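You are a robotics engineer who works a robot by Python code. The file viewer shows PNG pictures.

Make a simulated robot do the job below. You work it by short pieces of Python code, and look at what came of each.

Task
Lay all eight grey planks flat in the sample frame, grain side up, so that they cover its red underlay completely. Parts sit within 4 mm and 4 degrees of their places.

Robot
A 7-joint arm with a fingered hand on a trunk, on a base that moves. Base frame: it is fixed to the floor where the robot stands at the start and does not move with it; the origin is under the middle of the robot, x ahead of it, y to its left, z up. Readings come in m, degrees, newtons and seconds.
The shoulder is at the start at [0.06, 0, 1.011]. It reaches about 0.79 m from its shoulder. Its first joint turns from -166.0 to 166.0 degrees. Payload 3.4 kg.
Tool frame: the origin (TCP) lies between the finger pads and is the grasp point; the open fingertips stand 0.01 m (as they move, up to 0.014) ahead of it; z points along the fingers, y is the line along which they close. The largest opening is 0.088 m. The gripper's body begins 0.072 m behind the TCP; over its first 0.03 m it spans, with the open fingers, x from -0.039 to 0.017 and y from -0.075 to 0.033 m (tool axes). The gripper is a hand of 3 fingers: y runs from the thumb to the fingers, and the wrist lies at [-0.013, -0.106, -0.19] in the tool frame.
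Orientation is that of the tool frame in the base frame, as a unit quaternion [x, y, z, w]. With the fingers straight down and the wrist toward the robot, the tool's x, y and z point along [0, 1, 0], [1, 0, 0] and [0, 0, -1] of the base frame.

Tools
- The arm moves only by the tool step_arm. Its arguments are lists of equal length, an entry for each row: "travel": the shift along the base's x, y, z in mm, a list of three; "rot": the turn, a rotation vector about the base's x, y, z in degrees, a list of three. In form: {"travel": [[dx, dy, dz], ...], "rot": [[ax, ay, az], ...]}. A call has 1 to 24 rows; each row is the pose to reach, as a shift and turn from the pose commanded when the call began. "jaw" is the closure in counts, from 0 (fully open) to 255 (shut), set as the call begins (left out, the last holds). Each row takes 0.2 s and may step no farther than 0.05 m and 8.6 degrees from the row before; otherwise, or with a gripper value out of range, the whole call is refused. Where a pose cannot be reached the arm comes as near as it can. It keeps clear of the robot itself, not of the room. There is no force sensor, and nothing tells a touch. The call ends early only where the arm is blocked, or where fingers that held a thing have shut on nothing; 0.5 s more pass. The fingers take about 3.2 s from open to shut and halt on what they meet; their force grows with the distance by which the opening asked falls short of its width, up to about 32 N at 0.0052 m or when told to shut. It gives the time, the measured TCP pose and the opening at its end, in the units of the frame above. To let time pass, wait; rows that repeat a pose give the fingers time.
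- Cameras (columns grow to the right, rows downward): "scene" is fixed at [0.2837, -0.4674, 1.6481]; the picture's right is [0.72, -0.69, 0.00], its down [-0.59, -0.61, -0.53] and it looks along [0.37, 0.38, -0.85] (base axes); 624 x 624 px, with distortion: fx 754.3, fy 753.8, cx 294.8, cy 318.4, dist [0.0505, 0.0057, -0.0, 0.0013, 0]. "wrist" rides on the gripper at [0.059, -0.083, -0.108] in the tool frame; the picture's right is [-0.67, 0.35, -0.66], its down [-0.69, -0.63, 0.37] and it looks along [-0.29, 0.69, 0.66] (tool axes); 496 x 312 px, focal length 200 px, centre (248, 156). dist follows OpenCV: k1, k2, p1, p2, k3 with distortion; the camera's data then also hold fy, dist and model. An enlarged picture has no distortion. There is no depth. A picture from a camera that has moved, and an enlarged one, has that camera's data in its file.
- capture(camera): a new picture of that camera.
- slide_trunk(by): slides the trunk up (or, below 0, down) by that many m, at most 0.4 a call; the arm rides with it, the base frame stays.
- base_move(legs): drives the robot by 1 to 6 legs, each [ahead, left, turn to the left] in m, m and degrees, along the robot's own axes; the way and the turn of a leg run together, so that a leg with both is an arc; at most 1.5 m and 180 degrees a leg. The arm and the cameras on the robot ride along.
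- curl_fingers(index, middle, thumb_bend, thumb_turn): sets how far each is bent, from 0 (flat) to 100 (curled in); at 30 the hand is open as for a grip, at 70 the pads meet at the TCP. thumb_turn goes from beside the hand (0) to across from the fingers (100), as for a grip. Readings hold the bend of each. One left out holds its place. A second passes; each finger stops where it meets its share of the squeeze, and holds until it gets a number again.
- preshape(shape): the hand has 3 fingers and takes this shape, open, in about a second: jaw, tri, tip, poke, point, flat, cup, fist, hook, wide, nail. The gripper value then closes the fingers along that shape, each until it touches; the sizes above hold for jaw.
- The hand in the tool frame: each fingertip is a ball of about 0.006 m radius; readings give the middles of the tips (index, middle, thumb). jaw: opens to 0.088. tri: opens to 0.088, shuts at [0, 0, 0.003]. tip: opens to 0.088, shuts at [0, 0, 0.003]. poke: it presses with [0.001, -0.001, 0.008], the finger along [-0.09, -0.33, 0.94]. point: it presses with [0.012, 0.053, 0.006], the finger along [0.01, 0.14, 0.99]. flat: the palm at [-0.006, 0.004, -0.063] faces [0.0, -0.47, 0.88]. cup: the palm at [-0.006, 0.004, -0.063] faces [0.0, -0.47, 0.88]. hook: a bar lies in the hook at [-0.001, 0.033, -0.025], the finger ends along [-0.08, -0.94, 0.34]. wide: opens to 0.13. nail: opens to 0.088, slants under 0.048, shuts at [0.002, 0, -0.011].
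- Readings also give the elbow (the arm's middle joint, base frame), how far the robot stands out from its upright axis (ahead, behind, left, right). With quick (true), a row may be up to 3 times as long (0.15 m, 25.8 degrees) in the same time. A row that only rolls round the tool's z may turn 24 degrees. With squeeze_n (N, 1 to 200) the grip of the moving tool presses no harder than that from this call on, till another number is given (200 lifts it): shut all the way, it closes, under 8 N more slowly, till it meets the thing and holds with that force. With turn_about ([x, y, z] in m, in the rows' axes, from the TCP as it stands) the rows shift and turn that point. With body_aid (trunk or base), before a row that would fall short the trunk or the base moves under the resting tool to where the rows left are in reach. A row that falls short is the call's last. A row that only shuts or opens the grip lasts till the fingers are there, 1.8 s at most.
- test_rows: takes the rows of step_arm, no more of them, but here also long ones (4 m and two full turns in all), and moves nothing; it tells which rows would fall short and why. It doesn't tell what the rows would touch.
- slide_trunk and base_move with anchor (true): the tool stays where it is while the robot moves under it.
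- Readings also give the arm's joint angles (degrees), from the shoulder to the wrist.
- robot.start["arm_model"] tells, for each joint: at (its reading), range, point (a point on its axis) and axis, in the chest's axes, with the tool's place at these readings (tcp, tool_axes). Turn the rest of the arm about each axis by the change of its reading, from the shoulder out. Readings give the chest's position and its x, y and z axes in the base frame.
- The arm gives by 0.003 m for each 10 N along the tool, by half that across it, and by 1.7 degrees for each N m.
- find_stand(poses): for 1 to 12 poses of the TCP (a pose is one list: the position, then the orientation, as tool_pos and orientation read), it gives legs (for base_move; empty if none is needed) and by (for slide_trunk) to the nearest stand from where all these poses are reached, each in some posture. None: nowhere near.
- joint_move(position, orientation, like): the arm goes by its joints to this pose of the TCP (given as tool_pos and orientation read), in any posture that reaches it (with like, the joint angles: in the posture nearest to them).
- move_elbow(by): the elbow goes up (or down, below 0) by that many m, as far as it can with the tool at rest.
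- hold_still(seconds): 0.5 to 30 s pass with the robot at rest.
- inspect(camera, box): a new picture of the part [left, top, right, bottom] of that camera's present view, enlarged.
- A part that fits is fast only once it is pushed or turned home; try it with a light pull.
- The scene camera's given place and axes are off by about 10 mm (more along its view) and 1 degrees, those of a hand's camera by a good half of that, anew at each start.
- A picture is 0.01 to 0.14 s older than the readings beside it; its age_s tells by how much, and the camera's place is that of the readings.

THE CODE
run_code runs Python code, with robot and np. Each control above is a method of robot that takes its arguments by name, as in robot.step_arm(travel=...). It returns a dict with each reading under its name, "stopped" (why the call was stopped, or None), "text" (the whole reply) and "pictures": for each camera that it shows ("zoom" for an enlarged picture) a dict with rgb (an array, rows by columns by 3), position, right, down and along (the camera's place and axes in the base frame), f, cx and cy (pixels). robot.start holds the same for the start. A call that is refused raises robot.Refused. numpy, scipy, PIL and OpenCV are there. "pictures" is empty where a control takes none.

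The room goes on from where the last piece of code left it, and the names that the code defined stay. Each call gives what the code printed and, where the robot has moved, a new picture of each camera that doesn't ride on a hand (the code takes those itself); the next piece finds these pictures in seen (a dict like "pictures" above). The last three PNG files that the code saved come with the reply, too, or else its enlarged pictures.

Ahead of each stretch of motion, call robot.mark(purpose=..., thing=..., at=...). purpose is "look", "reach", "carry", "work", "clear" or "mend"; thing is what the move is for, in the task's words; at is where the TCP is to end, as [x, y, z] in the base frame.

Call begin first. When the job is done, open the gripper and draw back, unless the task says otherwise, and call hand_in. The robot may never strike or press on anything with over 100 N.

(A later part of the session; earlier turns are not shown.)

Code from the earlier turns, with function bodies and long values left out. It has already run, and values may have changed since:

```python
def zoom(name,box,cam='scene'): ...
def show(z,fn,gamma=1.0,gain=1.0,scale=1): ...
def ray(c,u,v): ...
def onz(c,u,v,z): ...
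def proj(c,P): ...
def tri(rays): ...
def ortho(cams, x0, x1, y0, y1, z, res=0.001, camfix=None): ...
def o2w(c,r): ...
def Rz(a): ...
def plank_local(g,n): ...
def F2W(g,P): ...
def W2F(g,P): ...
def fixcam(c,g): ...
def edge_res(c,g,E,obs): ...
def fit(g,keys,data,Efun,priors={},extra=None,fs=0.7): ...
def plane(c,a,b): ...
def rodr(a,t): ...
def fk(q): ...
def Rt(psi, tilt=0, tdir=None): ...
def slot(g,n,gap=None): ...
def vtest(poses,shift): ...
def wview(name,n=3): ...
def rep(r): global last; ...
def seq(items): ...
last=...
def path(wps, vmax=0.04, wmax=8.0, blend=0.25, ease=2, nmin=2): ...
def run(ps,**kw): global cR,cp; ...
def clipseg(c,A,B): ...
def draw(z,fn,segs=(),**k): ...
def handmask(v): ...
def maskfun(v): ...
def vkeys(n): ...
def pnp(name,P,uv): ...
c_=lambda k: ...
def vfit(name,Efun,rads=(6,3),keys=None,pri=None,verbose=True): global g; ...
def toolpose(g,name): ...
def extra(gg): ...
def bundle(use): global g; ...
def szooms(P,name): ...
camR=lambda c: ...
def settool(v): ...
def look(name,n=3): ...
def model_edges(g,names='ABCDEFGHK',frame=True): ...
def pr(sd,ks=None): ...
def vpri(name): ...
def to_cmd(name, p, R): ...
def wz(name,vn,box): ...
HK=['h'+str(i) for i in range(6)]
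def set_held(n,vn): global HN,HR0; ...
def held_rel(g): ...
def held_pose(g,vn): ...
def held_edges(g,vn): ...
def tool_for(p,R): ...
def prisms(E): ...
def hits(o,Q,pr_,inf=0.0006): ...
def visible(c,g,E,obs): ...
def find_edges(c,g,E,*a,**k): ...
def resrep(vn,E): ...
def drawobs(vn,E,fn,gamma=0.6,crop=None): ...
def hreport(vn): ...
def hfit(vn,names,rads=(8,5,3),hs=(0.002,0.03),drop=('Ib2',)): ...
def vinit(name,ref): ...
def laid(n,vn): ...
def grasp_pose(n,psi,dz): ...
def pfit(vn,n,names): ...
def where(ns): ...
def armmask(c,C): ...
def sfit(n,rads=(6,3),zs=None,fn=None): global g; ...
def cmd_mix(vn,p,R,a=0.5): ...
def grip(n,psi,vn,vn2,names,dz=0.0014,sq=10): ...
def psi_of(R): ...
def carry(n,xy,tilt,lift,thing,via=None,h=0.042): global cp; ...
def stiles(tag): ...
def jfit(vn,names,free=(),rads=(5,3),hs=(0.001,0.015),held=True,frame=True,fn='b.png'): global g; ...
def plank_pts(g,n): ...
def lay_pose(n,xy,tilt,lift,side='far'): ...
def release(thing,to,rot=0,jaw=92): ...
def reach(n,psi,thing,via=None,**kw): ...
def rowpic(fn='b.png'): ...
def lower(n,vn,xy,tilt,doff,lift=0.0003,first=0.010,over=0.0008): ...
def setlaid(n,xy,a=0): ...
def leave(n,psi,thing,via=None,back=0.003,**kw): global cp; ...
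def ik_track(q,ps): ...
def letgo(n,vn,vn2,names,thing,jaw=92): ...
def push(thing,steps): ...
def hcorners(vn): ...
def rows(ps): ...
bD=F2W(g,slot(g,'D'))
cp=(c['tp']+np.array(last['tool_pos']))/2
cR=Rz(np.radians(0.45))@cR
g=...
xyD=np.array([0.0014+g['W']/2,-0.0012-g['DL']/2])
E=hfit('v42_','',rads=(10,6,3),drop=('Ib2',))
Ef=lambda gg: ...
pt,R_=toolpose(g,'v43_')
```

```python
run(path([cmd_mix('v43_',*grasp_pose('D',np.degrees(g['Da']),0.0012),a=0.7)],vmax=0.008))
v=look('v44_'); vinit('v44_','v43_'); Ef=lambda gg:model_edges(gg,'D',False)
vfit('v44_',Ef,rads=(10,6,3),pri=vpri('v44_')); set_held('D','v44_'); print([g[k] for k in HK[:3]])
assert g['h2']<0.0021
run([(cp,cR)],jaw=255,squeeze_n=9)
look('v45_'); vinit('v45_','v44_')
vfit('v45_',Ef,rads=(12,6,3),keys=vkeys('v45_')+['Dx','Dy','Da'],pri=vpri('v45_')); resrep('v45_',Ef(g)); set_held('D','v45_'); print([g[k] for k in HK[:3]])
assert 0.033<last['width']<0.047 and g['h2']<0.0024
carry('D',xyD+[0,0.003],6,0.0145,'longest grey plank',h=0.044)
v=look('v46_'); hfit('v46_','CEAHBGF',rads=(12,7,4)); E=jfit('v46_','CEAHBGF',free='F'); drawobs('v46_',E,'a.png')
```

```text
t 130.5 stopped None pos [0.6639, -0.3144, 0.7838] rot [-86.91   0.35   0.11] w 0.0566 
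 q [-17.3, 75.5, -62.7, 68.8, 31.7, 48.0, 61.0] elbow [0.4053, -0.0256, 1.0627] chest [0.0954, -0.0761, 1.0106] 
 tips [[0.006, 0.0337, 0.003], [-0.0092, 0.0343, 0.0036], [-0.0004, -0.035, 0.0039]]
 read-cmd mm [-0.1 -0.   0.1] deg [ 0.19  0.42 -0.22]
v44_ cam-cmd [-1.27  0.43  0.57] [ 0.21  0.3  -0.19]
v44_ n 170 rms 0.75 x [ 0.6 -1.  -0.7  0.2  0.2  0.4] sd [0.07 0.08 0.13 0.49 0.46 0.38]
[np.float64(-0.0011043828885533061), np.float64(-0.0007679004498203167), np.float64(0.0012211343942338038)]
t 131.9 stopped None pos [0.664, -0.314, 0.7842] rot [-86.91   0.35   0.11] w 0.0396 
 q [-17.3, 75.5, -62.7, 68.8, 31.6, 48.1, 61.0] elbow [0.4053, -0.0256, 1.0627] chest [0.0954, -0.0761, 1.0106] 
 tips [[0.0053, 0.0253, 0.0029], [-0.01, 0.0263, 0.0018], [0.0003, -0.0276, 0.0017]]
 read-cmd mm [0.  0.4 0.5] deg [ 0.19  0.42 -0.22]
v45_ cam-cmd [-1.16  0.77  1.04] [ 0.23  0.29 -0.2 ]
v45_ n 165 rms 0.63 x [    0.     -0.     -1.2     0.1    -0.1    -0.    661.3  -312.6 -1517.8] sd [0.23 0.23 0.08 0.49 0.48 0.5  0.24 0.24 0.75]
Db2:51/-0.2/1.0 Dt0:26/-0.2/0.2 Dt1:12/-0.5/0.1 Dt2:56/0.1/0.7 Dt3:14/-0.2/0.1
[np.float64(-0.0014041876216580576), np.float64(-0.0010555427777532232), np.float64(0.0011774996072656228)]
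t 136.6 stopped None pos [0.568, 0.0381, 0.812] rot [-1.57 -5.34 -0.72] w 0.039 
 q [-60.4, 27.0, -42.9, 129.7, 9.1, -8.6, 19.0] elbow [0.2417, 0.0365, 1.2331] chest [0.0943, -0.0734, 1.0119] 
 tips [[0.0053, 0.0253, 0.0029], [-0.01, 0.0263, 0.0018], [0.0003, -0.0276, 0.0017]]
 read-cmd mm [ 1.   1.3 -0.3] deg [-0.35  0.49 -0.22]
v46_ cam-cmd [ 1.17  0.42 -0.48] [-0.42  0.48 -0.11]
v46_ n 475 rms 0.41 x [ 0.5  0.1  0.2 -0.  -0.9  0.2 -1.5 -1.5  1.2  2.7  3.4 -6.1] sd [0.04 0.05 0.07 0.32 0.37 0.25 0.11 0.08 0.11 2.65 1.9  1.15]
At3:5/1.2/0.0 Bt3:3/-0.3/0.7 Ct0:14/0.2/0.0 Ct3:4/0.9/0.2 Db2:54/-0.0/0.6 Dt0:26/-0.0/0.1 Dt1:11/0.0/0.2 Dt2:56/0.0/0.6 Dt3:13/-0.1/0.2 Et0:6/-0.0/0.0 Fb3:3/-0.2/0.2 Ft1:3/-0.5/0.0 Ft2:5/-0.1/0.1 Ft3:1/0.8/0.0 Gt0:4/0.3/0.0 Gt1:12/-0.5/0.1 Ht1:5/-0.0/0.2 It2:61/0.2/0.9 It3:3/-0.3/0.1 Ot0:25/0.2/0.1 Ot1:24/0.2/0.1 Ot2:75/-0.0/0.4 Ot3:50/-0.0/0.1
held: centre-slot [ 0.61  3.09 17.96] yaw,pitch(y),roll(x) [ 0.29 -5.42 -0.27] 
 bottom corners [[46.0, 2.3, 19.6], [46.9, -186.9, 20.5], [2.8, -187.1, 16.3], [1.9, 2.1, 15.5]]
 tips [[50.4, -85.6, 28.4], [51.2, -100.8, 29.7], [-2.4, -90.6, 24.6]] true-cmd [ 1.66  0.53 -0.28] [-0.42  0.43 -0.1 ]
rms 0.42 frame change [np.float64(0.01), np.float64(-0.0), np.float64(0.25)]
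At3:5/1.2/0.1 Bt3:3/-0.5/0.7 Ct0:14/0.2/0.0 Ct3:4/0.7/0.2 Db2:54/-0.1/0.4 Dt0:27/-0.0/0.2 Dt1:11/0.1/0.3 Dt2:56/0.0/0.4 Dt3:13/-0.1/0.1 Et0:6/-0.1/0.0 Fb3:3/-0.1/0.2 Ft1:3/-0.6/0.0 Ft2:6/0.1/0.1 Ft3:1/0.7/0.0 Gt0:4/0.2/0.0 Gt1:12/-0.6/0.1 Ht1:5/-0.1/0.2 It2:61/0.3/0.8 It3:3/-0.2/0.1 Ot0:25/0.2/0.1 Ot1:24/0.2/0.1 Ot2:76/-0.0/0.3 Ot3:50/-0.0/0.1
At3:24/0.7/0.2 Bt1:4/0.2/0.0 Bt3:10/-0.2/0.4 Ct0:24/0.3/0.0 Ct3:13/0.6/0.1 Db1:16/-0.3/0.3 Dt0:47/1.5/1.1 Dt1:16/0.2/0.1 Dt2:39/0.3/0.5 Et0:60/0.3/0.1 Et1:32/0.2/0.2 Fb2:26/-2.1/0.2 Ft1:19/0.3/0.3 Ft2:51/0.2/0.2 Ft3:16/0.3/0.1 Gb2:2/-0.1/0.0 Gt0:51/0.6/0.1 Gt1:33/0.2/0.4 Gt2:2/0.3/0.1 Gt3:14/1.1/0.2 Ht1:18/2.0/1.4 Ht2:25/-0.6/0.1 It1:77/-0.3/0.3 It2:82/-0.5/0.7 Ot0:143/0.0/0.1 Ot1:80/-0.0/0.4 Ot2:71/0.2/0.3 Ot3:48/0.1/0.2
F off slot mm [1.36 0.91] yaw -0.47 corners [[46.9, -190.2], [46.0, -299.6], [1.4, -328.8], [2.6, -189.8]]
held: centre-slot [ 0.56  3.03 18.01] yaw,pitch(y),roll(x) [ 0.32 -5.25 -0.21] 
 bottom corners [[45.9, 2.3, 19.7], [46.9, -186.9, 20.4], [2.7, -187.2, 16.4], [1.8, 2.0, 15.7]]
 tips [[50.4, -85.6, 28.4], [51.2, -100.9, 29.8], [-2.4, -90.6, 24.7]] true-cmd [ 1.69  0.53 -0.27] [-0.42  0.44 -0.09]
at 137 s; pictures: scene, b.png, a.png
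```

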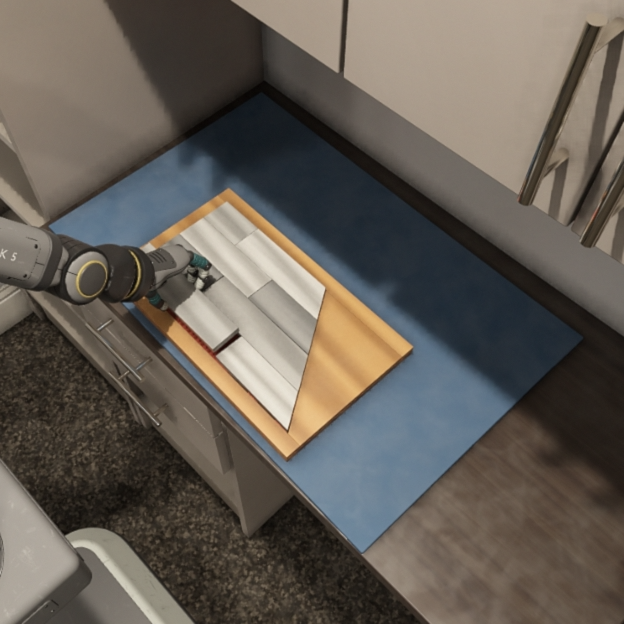

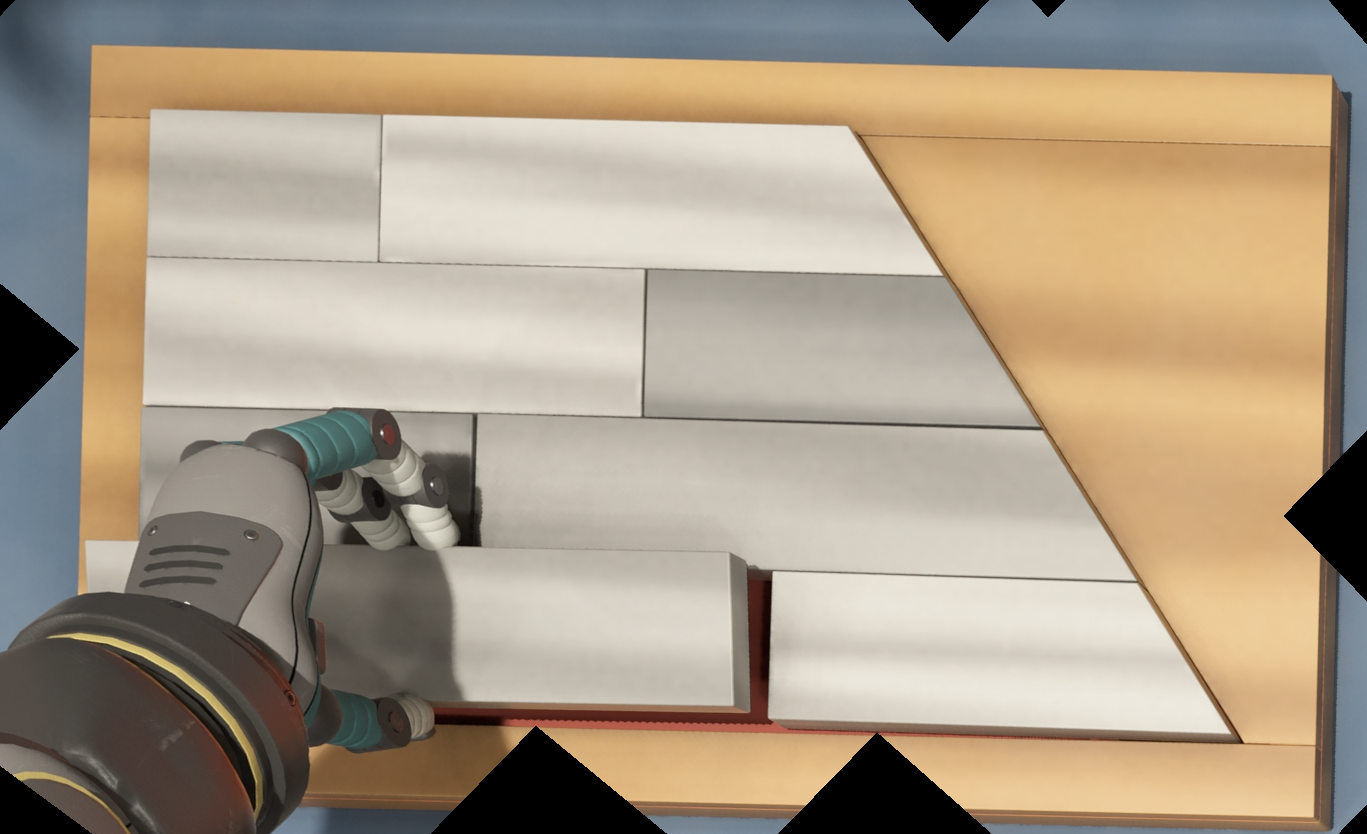

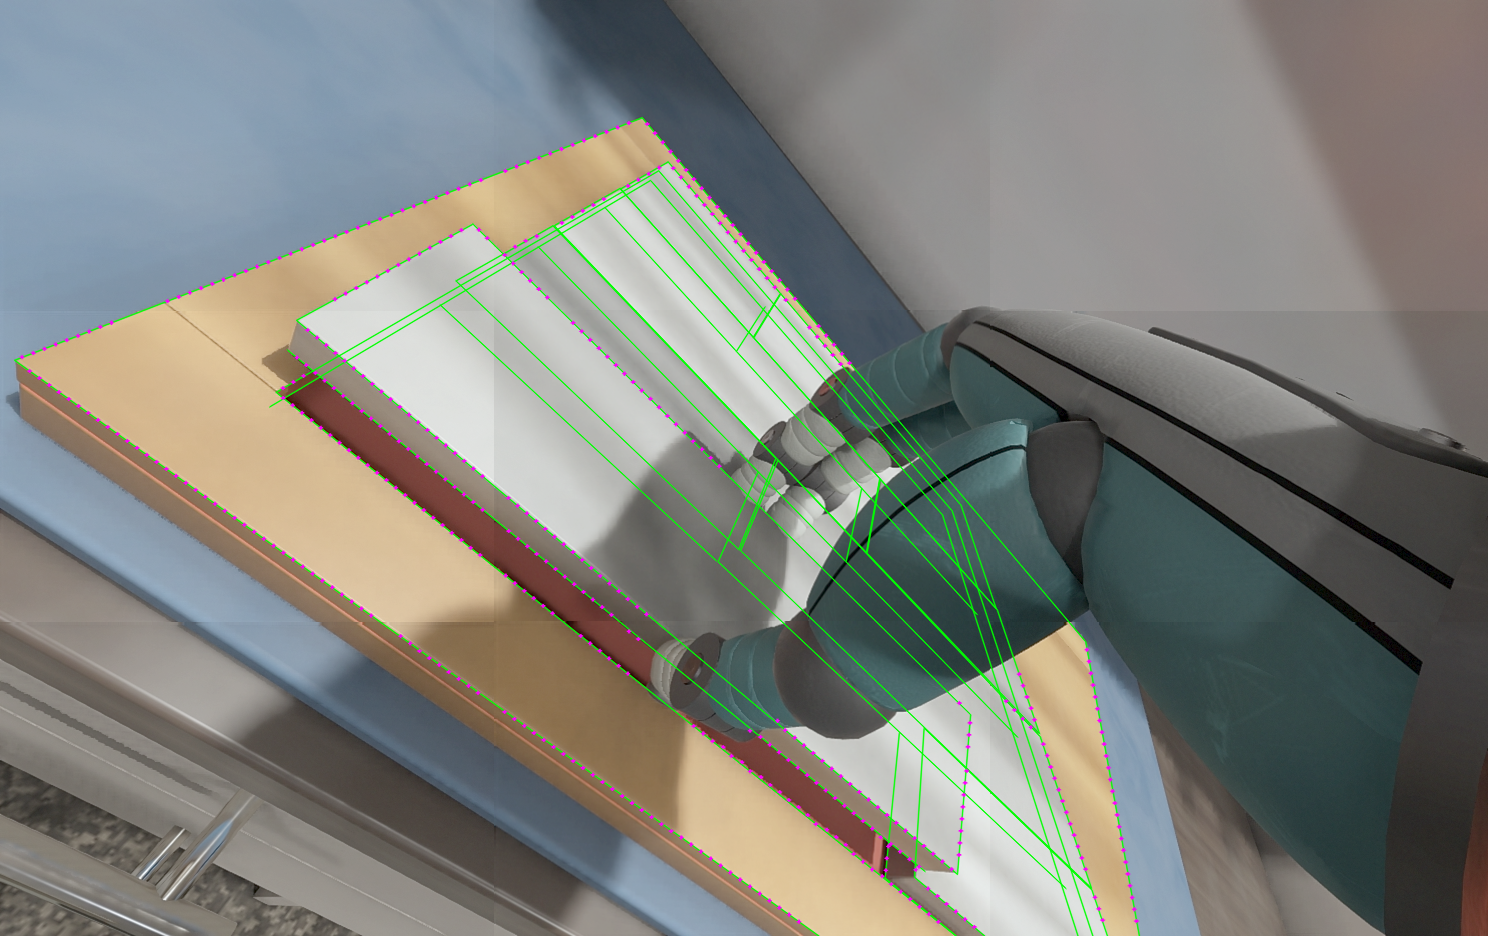

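```python
def dpose(x,yl,tilt,lift,vn='v46_',a=0.7): return cmd_mix(vn,*tool_for(*lay_pose('D',[x+g['W']/2,yl-g['DL']/2],tilt,lift)),a=a)
run([dpose(0.0018,0.0018,4.6,0.011),dpose(0.0016,0.0015,4,0.0072),dpose(0.0015,0.0,4,0.0066),dpose(0.0013,-0.0022,4,0.0064),dpose(0.0013,-0.0021,4,0.0046)])
v=look('v47_'); vinit('v47_','v46_'); hfit('v47_','CEAHBG',hs=(0.0008,0.02)); E=jfit('v47_','CEAHBGF',free='F',rads=(8,5,3)); drawobs('v47_',E,'a.png')
```

```text
t 138.4 stopped None pos [0.5674, 0.0345, 0.803] rot [-1.56 -4.37 -0.38] w 0.039 
 q [-56.0, 27.5, -39.1, 129.6, 7.5, -9.5, 19.9] elbow [0.2538, 0.0338, 1.2311] chest [0.0942, -0.0734, 1.012] 
 tips [[0.0053, 0.0253, 0.0029], [-0.01, 0.0263, 0.0018], [0.0003, -0.0276, 0.0017]]
 read-cmd mm [0.7 1.8 1.1] deg [-0.13  0.08  0.11]
v47_ cam-cmd [1.2  0.27 1.42] [-0.18 -0.03  0.15]
v47_ n 497 rms 0.43 x [-0.5  0.7 -0.8  0.  -0.3  0.9 -1.5 -1.7  0.9  9.5 -5.6 -3.2] sd [0.04 0.06 0.07 0.32 0.38 0.25 0.1  0.07 0.09 2.48 1.76 1.07]
At3:5/1.3/0.1 Bt3:5/0.0/0.7 Ct0:14/-0.0/0.1 Ct3:4/0.9/0.2 Db2:54/-0.2/0.2 Dt0:27/-0.0/0.2 Dt1:12/-0.1/0.5 Dt2:57/0.1/0.5 Dt3:13/-0.1/0.2 Et0:9/0.0/0.1 Gt0:5/0.1/0.1 Gt1:13/-0.7/0.1 Gt2:15/-1.6/0.1 Ht1:4/-0.1/0.1 Ib1:2/0.4/0.9 It2:61/0.4/0.4 It3:1/-0.5/0.0 Ot0:27/-0.0/0.1 Ot1:20/0.0/0.1 Ot2:82/-0.1/0.3 Ot3:55/0.0/0.1
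held: centre-slot [-0.87 -0.72  8.71] yaw,pitch(y),roll(x) [ 0.06 -4.13 -0.44] 
 bottom corners [[44.7, -1.6, 9.6], [44.8, -190.8, 11.1], [0.6, -190.9, 7.9], [0.6, -1.6, 6.4]]
 tips [[49.1, -89.4, 18.5], [50.0, -104.6, 19.7], [-3.7, -94.3, 15.5]] true-cmd [0.67 0.92 0.62] [-0.18 -0.05  0.2 ]
rms 0.4 frame change [np.float64(0.08), np.float64(0.02), np.float64(-0.19)]
At3:5/1.0/0.1 Bt3:5/-0.2/0.7 Ct0:14/-0.0/0.1 Ct3:4/0.9/0.2 Db2:54/-0.2/0.2 Dt0:27/-0.2/0.1 Dt1:12/0.3/0.4 Dt2:57/0.1/0.4 Dt3:13/0.3/0.2 Et0:9/-0.0/0.1 Ft0:9/0.2/0.1 Ft1:4/-0.8/0.1 Ft2:4/0.2/0.0 Gt0:5/0.2/0.0 Gt1:13/-0.6/0.1 Ht1:4/-0.1/0.2 It2:62/0.3/0.4 It3:1/-0.7/0.0 Ot0:27/-0.0/0.1 Ot1:20/0.2/0.1 Ot2:82/-0.0/0.3 Ot3:55/-0.0/0.2
At3:24/0.8/0.2 Bt1:4/0.2/0.0 Bt3:14/-0.3/0.5 Ct0:24/0.3/0.0 Ct3:13/0.6/0.1 Dt0:42/0.6/0.9 Dt1:16/0.3/0.2 Dt2:35/0.4/0.5 Dt3:1/-0.3/0.0 Et0:60/0.3/0.1 Et1:32/0.2/0.2 Fb2:1/-2.3/0.0 Ft0:41/0.3/0.2 Ft1:19/-0.0/0.3 Ft2:51/0.2/0.1 Gt0:51/0.8/0.1 Gt1:33/0.5/0.5 Gt2:11/-0.1/0.1 Gt3:15/1.1/1.3 Ht1:18/2.0/1.1 Ht2:25/-0.6/0.1 It1:57/-0.3/0.2 It2:81/0.2/0.3 Ot0:143/0.1/0.1 Ot1:80/-0.0/0.3 Ot2:67/0.2/0.4 Ot3:52/0.1/0.2
F off slot mm [1.09 0.35] yaw -0.08 corners [[46.2, -190.6], [46.0, -300.0], [1.7, -329.5], [1.9, -190.5]]
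held: centre-slot [-0.79 -0.51  8.61] yaw,pitch(y),roll(x) [-0.03 -4.22 -0.59] 
 bottom corners [[45.0, -1.5, 9.3], [44.8, -190.7, 11.2], [0.6, -190.6, 8.0], [0.8, -1.4, 6.0]]
 tips [[49.2, -89.3, 18.4], [50.0, -104.6, 19.7], [-3.7, -94.3, 15.5]] true-cmd [0.76 0.98 0.57] [-0.18 -0.06  0.19]
at 138 s; pictures: scene, b.png, a.png
```

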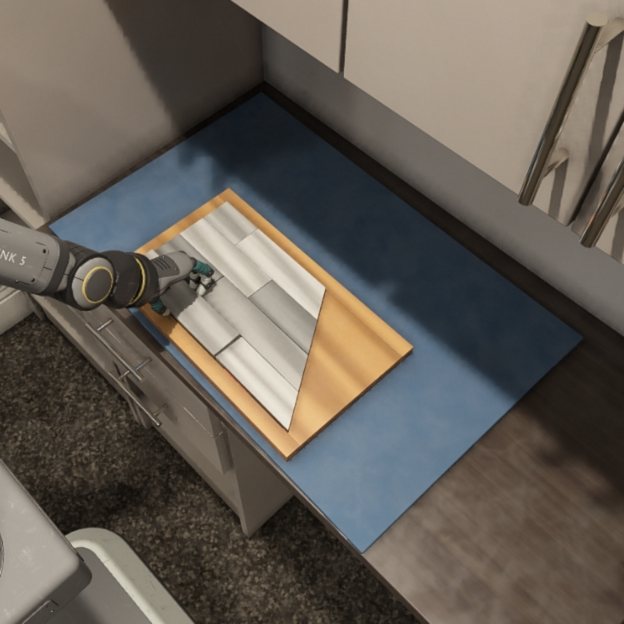

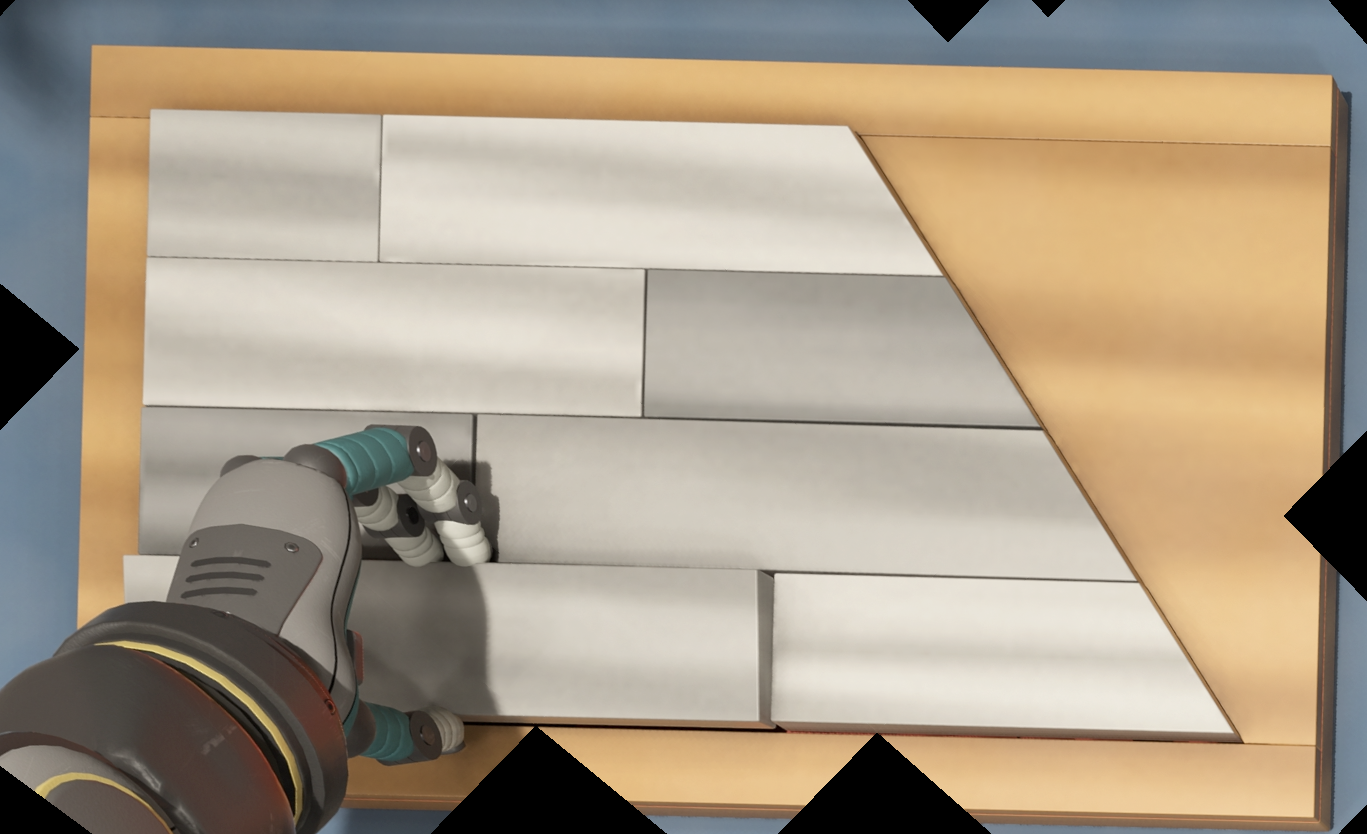

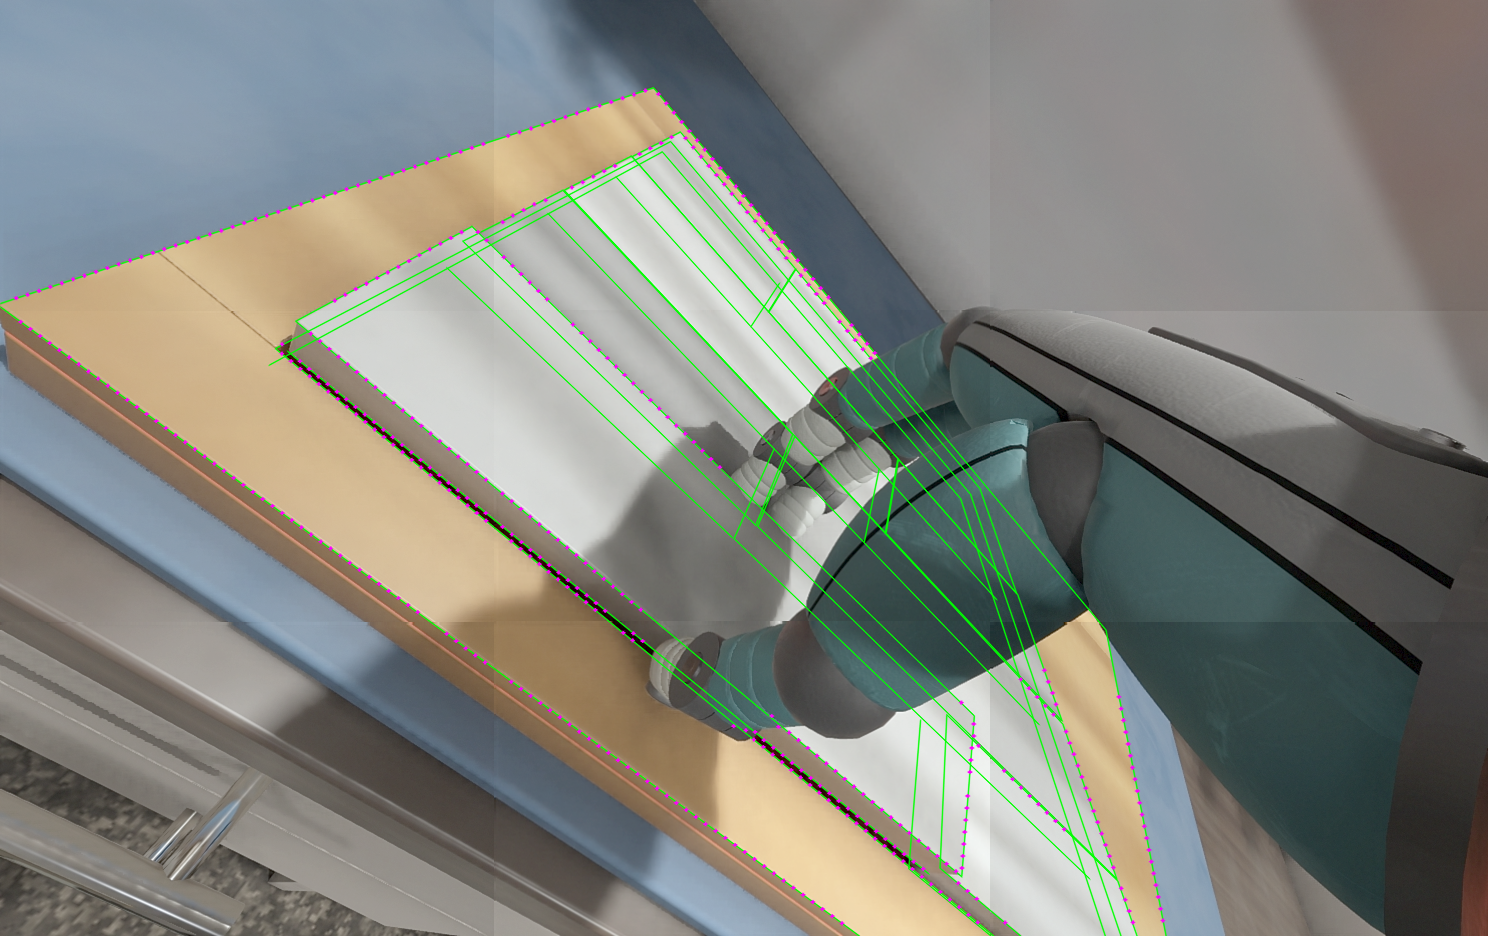

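```python
run([dpose(0.0014,-0.0012,4.5,0.0044,'v47_',a=0.9)])
v=look('v48_'); vinit('v48_','v47_'); hfit('v48_','CEAHBG',hs=(0.0005,0.02)); E=jfit('v48_','CEAHBGF'); drawobs('v48_',E,'a.png')
P=hcorners('v48_')
if P[2:,0].min()>0.0004 and P[:2,0].max()<0.0468 and P[[0,3],1].max()<-0.0005:
    tp=letgo('D','v48_','v49_','CEAHBGF','longest grey plank',jaw=106)
```

```text
t 138.9 stopped None pos [0.5677, 0.0345, 0.8028] rot [-1.61 -4.71  0.26] w 0.039 
 q [-54.7, 27.2, -38.0, 129.8, 7.0, -10.2, 20.2] elbow [0.2555, 0.0303, 1.2323] chest [0.094, -0.0737, 1.012] 
 tips [[0.0053, 0.0253, 0.0029], [-0.0099, 0.0251, 0.0032], [0.0003, -0.0276, 0.0017]]
 read-cmd mm [0.3 1.6 1.8] deg [-0.01  0.06 -0.07]
v48_ cam-cmd [-0.27  1.34  0.5 ] [-0.07  0.07  0.18]
v48_ n 495 rms 0.44 x [  0.5  -0.6   0.7  -0.8  -0.7  -1.1  -1.5  -1.7   0.9   6.4 -10.   -1.4] sd [0.04 0.06 0.07 0.34 0.38 0.27 0.09 0.06 0.08 2.33 1.56 0.97]
At3:5/1.0/0.1 Bt3:4/-0.4/0.5 Ct0:14/-0.0/0.1 Ct3:4/0.5/0.2 Db2:54/-0.2/0.2 Dt0:28/-0.1/0.3 Dt1:11/0.2/0.3 Dt2:57/0.1/0.4 Dt3:13/-0.0/0.3 Et0:9/0.0/0.0 Gt0:5/0.1/0.0 Gt1:13/-0.4/0.1 Gt2:15/-1.4/0.2 Ht1:4/0.1/0.1 Ib1:2/1.4/0.7 Ib3:1/2.0/0.0 It2:61/0.3/0.2 It3:1/-0.7/0.0 Ot0:27/0.2/0.1 Ot1:19/0.7/0.0 Ot2:82/-0.2/0.3 Ot3:54/-0.0/0.1
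held: centre-slot [-0.63 -0.66  8.42] yaw,pitch(y),roll(x) [-0.03 -4.53 -0.08] 
 bottom corners [[45.2, -1.5, 10.1], [45.0, -190.7, 10.3], [0.9, -190.7, 6.8], [1.0, -1.5, 6.6]]
 tips [[49.4, -89.3, 18.4], [49.2, -104.5, 18.0], [-3.5, -94.3, 15.2]] true-cmd [0.26 0.75 1.21] [-0.11  0.03  0.12]
rms 0.39 frame change [np.float64(-0.05), np.float64(-0.02), np.float64(0.22)]
At3:5/1.0/0.1 Bt3:4/-0.4/0.5 Ct0:14/0.2/0.1 Ct3:4/0.5/0.2 Db2:54/-0.2/0.1 Dt0:28/-0.3/0.2 Dt1:11/0.3/0.3 Dt2:57/0.1/0.4 Dt3:13/0.3/0.2 Et0:9/0.0/0.0 Ft0:10/0.3/0.1 Ft1:4/-0.4/0.0 Ft2:4/0.2/0.1 Gt0:5/0.3/0.0 Gt1:13/-0.2/0.0 Ht1:5/0.3/0.2 Ib3:1/2.0/0.0 It2:61/0.3/0.2 It3:1/-0.7/0.0 Ot0:27/0.2/0.1 Ot1:19/0.6/0.1 Ot2:82/-0.2/0.3 Ot3:54/-0.1/0.1
At3:24/0.8/0.2 Bt1:4/0.2/0.1 Bt3:14/-0.4/0.4 Ct0:24/0.3/0.0 Ct3:13/0.6/0.1 Dt0:41/0.6/0.9 Dt1:16/0.2/0.2 Dt2:36/0.4/0.5 Dt3:1/-0.7/0.0 Et0:60/0.3/0.1 Et1:32/0.2/0.2 Fb2:1/-2.3/0.0 Ft0:41/0.3/0.1 Ft1:19/-0.0/0.3 Ft2:51/0.2/0.1 Gt0:51/0.8/0.1 Gt1:33/0.5/0.4 Gt2:11/-0.1/0.1 Gt3:11/1.1/1.1 Ht1:18/2.0/1.1 Ht2:25/-0.6/0.1 It1:61/-0.2/0.2 It2:82/0.2/0.3 Ot0:143/0.1/0.1 Ot1:80/-0.3/0.3 Ot2:66/0.2/0.3 Ot3:53/0.1/0.2
held: centre-slot [-0.6  -0.51  8.34] yaw,pitch(y),roll(x) [-0.12 -4.54 -0.18] 
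 bottom corners [[45.3, -1.4, 9.8], [44.9, -190.7, 10.4], [0.7, -190.6, 6.9], [1.2, -1.3, 6.3]]
 tips [[49.4, -89.3, 18.3], [49.2, -104.5, 17.9], [-3.4, -94.2, 15.1]] true-cmd [0.25 0.77 1.15] [-0.11  0.01  0.12]
t 140.3 stopped None pos [0.5671, 0.0337, 0.8032] rot [-1.61 -4.71  0.26] w 0.0525 
 q [-54.5, 27.2, -37.8, 129.8, 6.9, -10.3, 20.3] elbow [0.2584, 0.0286, 1.2313] chest [0.0939, -0.0735, 1.0119] 
 tips [[0.0052, 0.0319, 0.0031], [-0.0088, 0.0328, 0.0033], [-0.0003, -0.0338, 0.0035]]
 read-cmd mm [-0.3  0.8  2.2] deg [-0.01  0.06 -0.07]
v49_ cam-cmd [-0.45  1.39  0.  ] [-0.04  0.11  0.18]
rms 0.36 frame change [np.float64(-0.02), np.float64(-0.05), np.float64(0.16)]
At3:5/1.1/0.1 Bt2:30/0.0/0.2 Bt3:7/-0.4/0.7 Ct0:14/0.3/0.0 Ct3:4/0.7/0.2 Dt0:36/-0.2/0.0 Dt2:57/0.0/0.4 Dt3:12/0.0/0.2 Et0:8/0.0/0.0 Ft0:13/0.0/0.1 Ft1:4/-0.4/0.0 Ft2:5/0.3/0.0 Gt0:5/0.3/0.1 Gt1:13/-0.2/0.1 Gt2:5/-0.3/0.1 Ht1:5/0.3/0.1 It2:42/0.0/0.2 Ot0:26/0.3/0.0 Ot1:18/0.6/0.1 Ot2:82/0.1/0.3 Ot3:54/-0.0/0.1
At3:24/0.8/0.1 Bt1:4/0.2/0.0 Bt2:12/0.4/0.0 Bt3:14/-0.3/0.5 Ct0:24/0.1/0.1 Ct3:13/0.6/0.1 Dt0:46/0.1/0.2 Dt2:39/0.2/0.2 Et0:60/0.1/0.1 Et1:32/-0.0/0.2 Fb2:1/-2.3/0.0 Ft0:41/0.3/0.1 Ft1:19/-0.0/0.4 Ft2:51/0.2/0.1 Gt0:51/0.3/0.1 Gt1:33/0.2/0.4 Gt2:42/0.2/0.1 Gt3:16/1.3/1.1 Ht1:18/2.0/1.1 Ht2:25/-0.5/0.2 It1:75/-0.2/0.2 It2:61/0.1/0.6 Ot0:143/0.1/0.2 Ot1:80/0.0/0.4 Ot2:66/0.1/0.2 Ot3:53/0.0/0.2
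D off slot mm [-0.08 -0.54] yaw -0.08 corners [[45.1, -1.4], [44.8, -190.6], [0.5, -190.6], [0.8, -1.3]]
[[  55.8203  -89.2629   18.1681]
 [  56.7254 -103.2624   17.9584]
 [  -9.628   -94.6888   12.3389]]
at 140 s; pictures: scene, b.png, a.png
```

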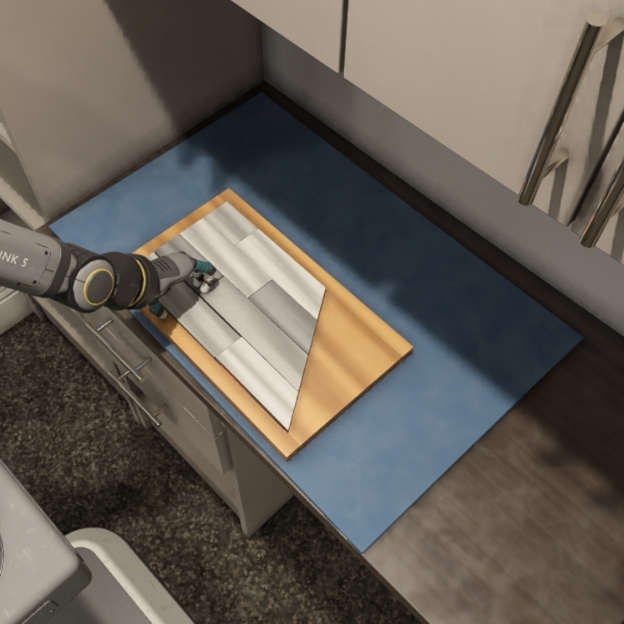

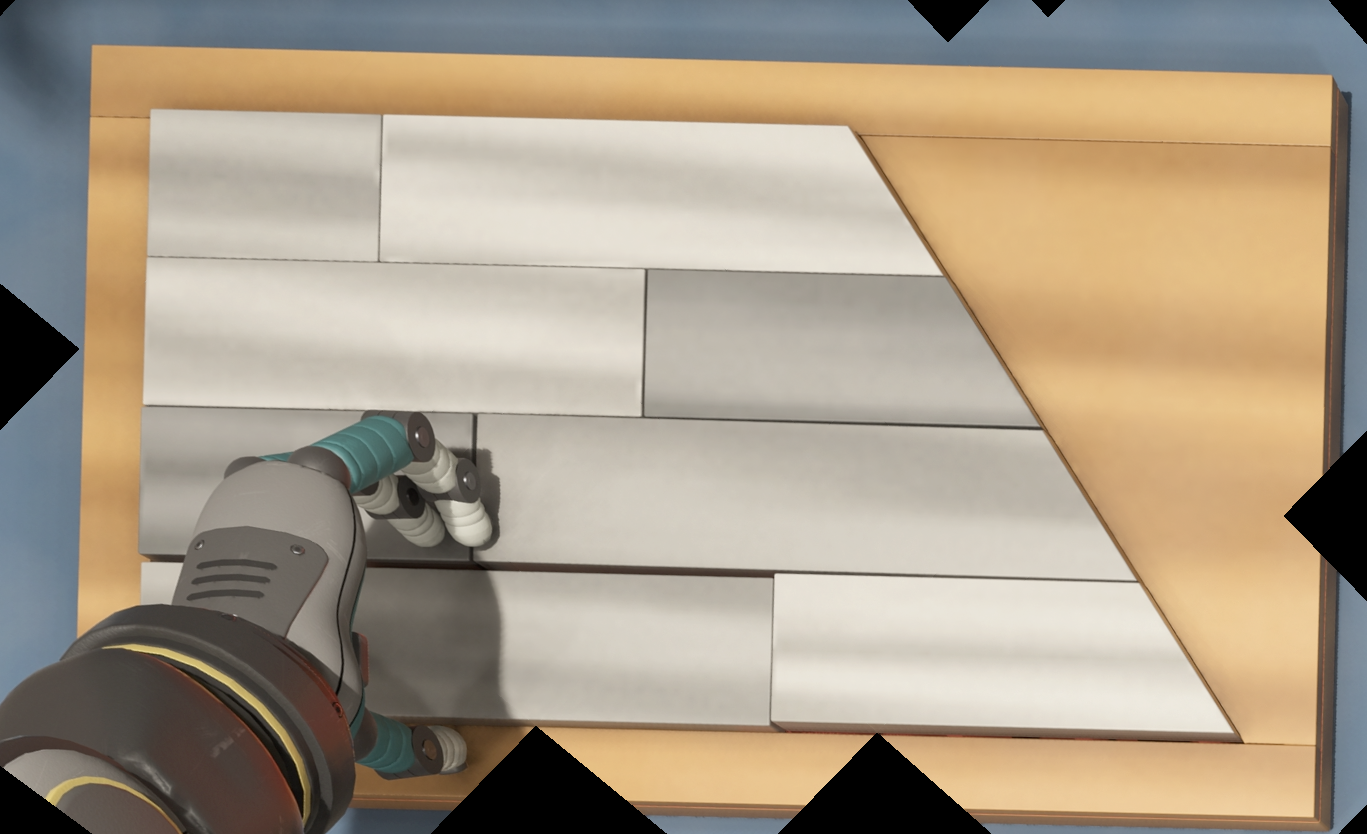

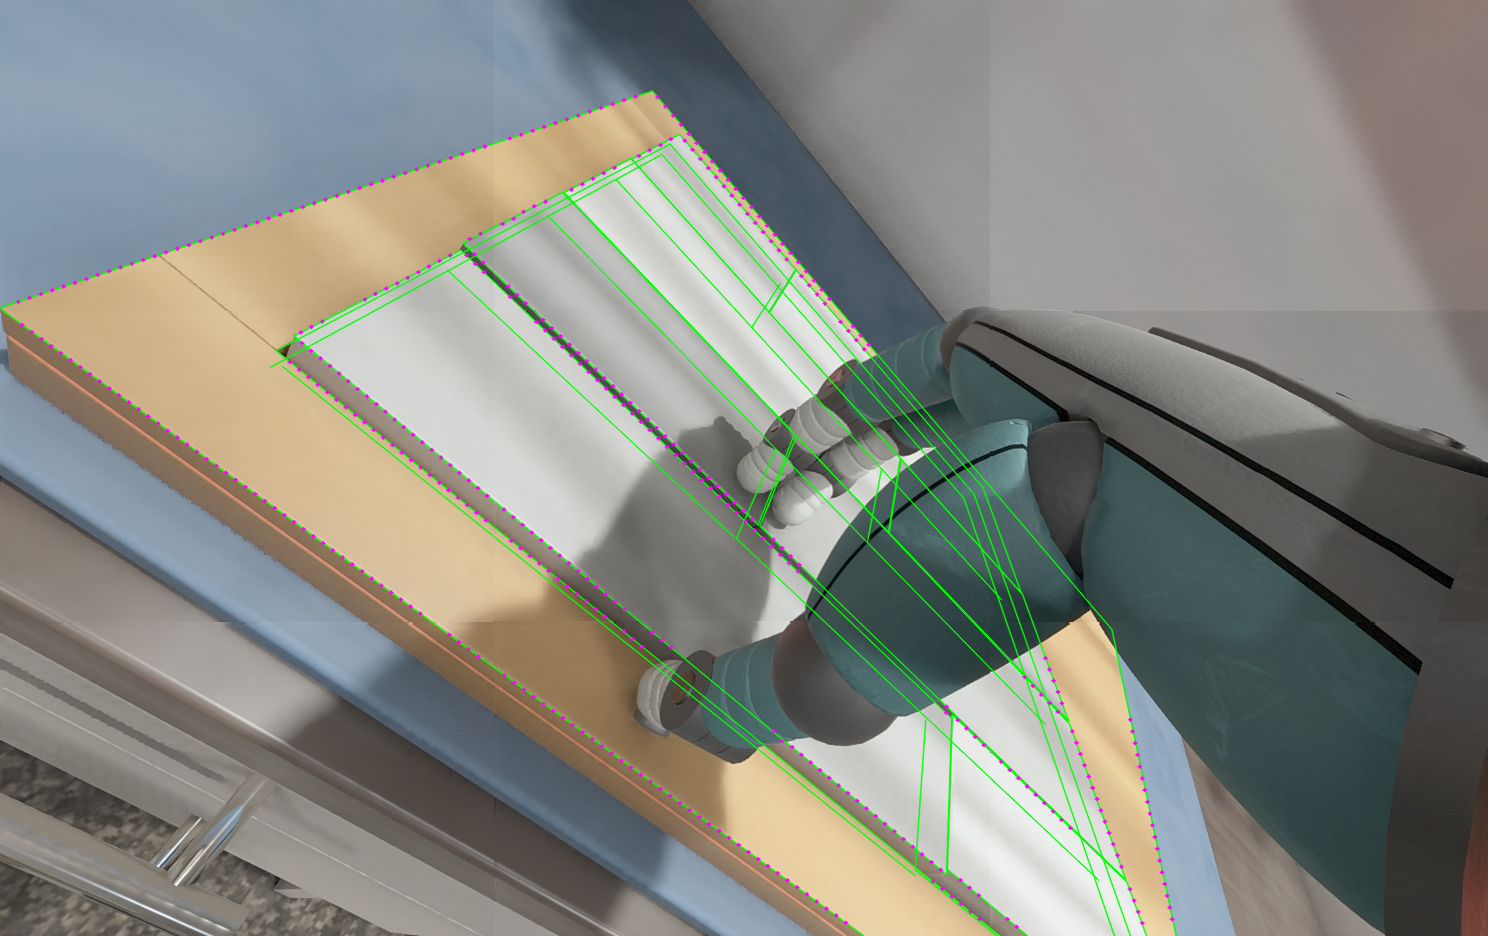

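```python
robot.mark(purpose='clear',thing='sample frame',at=[0.51,0.08,0.93])
run([(cp+[0,0,0.006],cR),(cp+[-0.001,0,0.018],cR)])
run(path([([0.51,0.08,0.93],Rt(0))],vmax=0.035),jaw=0)
st_=rowpic('b.png')
E=model_edges(g,'ABCDEFGH'); keys=[n+k for n in 'ABCDEFGHf' for k in 'xya']
d1=[d for d in [(c,{k:q for k,q in find_edges(c,g,E,3,step=8,mask=armmask).items() if k[1]=='t'}) for c in st_] if d[1]]
g,sd,s=fit(g,keys,d1,lambda gg:model_edges(gg,'ABCDEFGH'),priors={k:(g[k],0.0004 if k[1]!='a' else 0.004) for k in keys})
print(np.sqrt(np.mean(s.fun**2)),g['fx'],g['fy'],np.degrees(g['fa'])); where('CEAHBGDF')
show(zoom('fin',[95,160,425,490]),'a.png',scale=1.6)
```

```text
t 141.3 stopped None pos [0.567, 0.0327, 0.8189] rot [-1.69 -4.54  0.26] w 0.0524 
 q [-57.8, 24.0, -41.6, 130.3, 7.4, -7.3, 18.5] elbow [0.2418, 0.0208, 1.2389] chest [0.0943, -0.0735, 1.0119] 
 tips [[0.0052, 0.0319, 0.0031], [-0.0098, 0.0321, 0.0045], [-0.0003, -0.0338, 0.0035]]
 read-cmd mm [ 0.6 -0.2 -0.1] deg [-0.    0.23 -0.15]
t 143.1 stopped None pos [0.5096, 0.0815, 0.9302] rot [ 0.16  0.32 -0.16] w 0.0818 
 q [-127.7, 20.7, -105.1, 129.6, 9.5, 22.6, 20.1] elbow [0.128, 0.0131, 1.2589] chest [0.094, -0.0734, 1.0119] 
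 tips [[0.005, 0.0465, 0.0028], [-0.0095, 0.0507, 0.0035], [-0.0001, -0.0495, 0.001]]
 read-cmd mm [-0.4  1.5  0.2] deg [-0.16  0.32  0.16]
0.24175642351595633 0.546042834031978 0.12873927732414056 -1.3819531049429692
C off slot mm [ 0.58 -0.01] yaw -0.0 corners [[180.7, -0.7], [180.7, -70.1], [136.3, -70.1], [136.4, -0.7]]
E off slot mm [0.57 0.67] yaw -0.02 corners [[180.7, -70.2], [180.6, -209.7], [136.3, -239.2], [136.4, -70.2]]
A off slot mm [1.34 0.01] yaw -0.03 corners [[136.4, -0.6], [136.4, -150.0], [92.1, -150.0], [92.1, -0.5]]
H off slot mm [1.28 0.89] yaw -0.03 corners [[136.4, -149.7], [136.3, -239.7], [92.0, -269.2], [92.1, -149.7]]
B off slot mm [1.76 0.56] yaw 0.15 corners [[91.7, -0.1], [91.9, -99.4], [47.6, -99.5], [47.4, -0.3]]
G off slot mm [1.33 0.31] yaw -0.4 corners [[92.0, -100.6], [90.8, -270.2], [46.3, -299.5], [47.7, -100.3]]
D off slot mm [-0.11 -0.34] yaw -0.09 corners [[45.1, -1.2], [44.8, -190.4], [0.5, -190.4], [0.8, -1.1]]
F off slot mm [1.05 0.37] yaw -0.05 corners [[46.1, -190.5], [46.0, -299.9], [1.7, -329.5], [1.8, -190.5]]
at 145 s; pictures: scene, b.png, a.png
```

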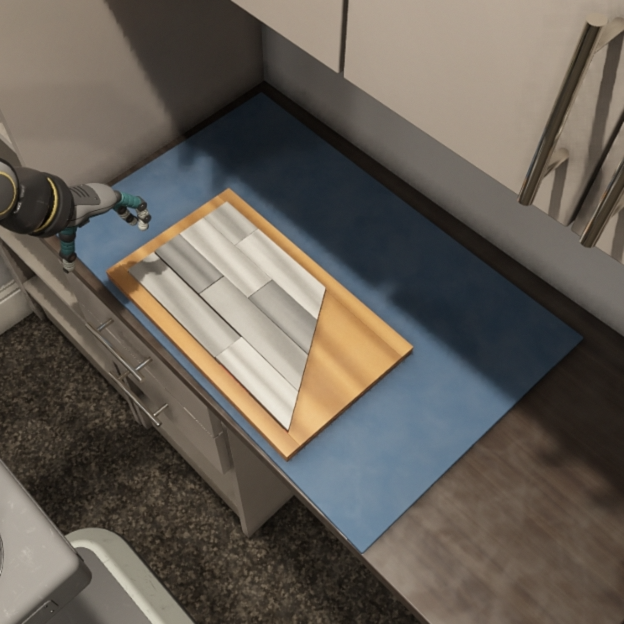

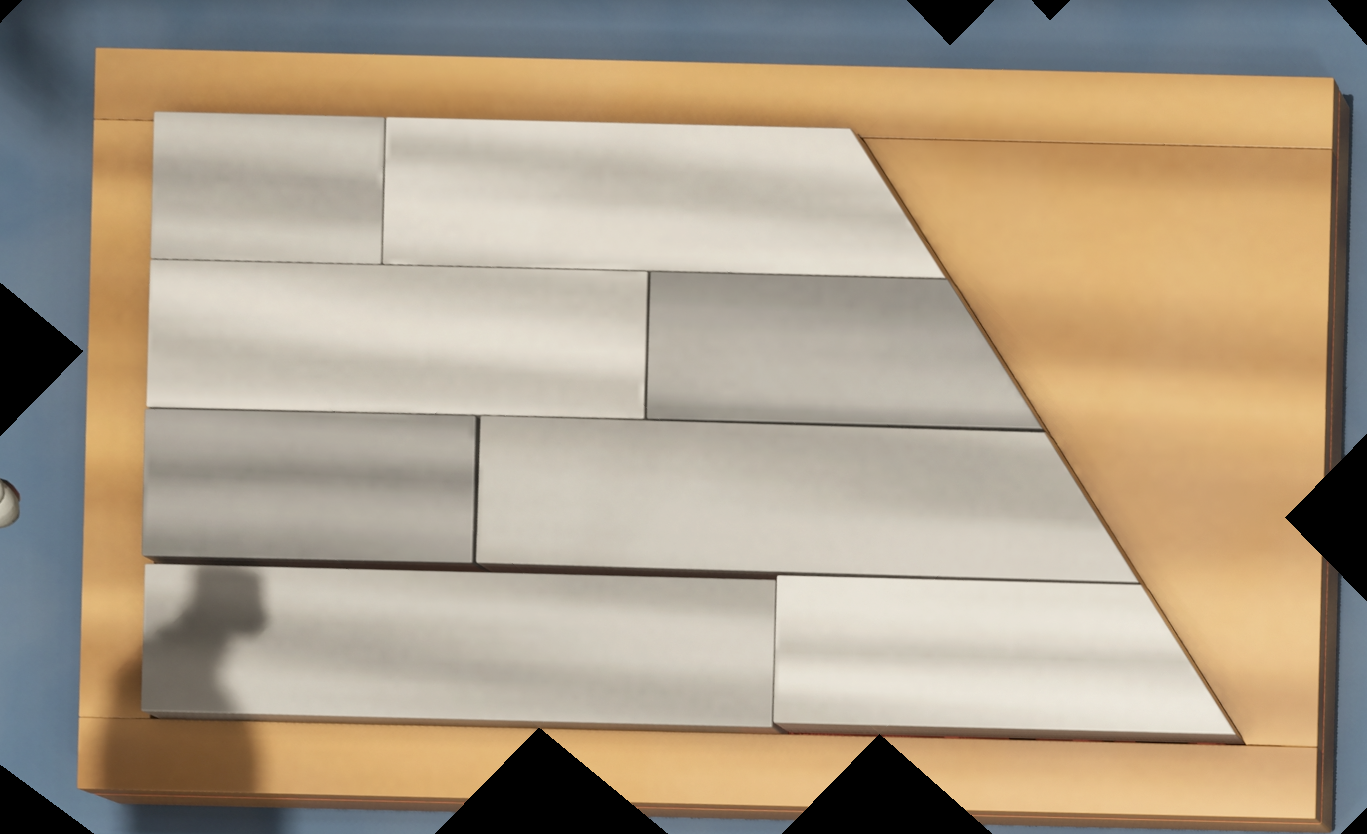

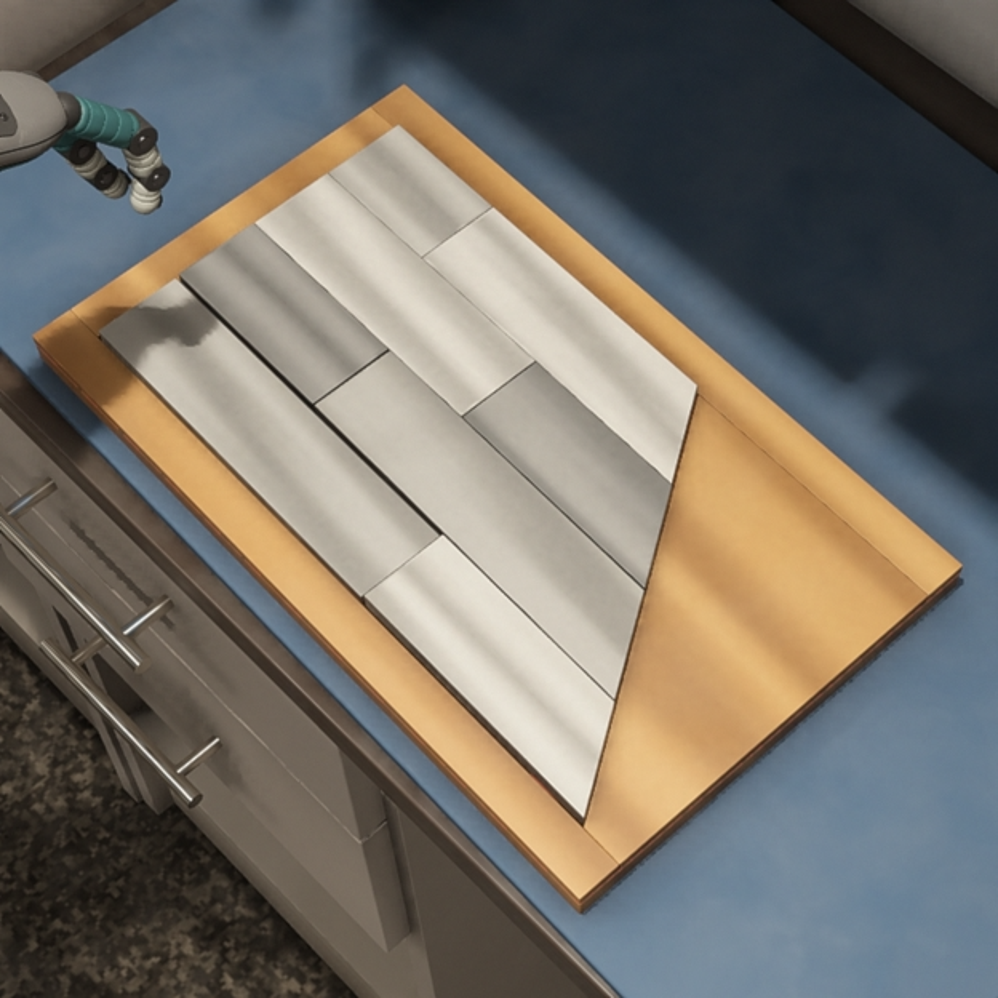

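Request:
hand_in()

```text
Handed in.
```

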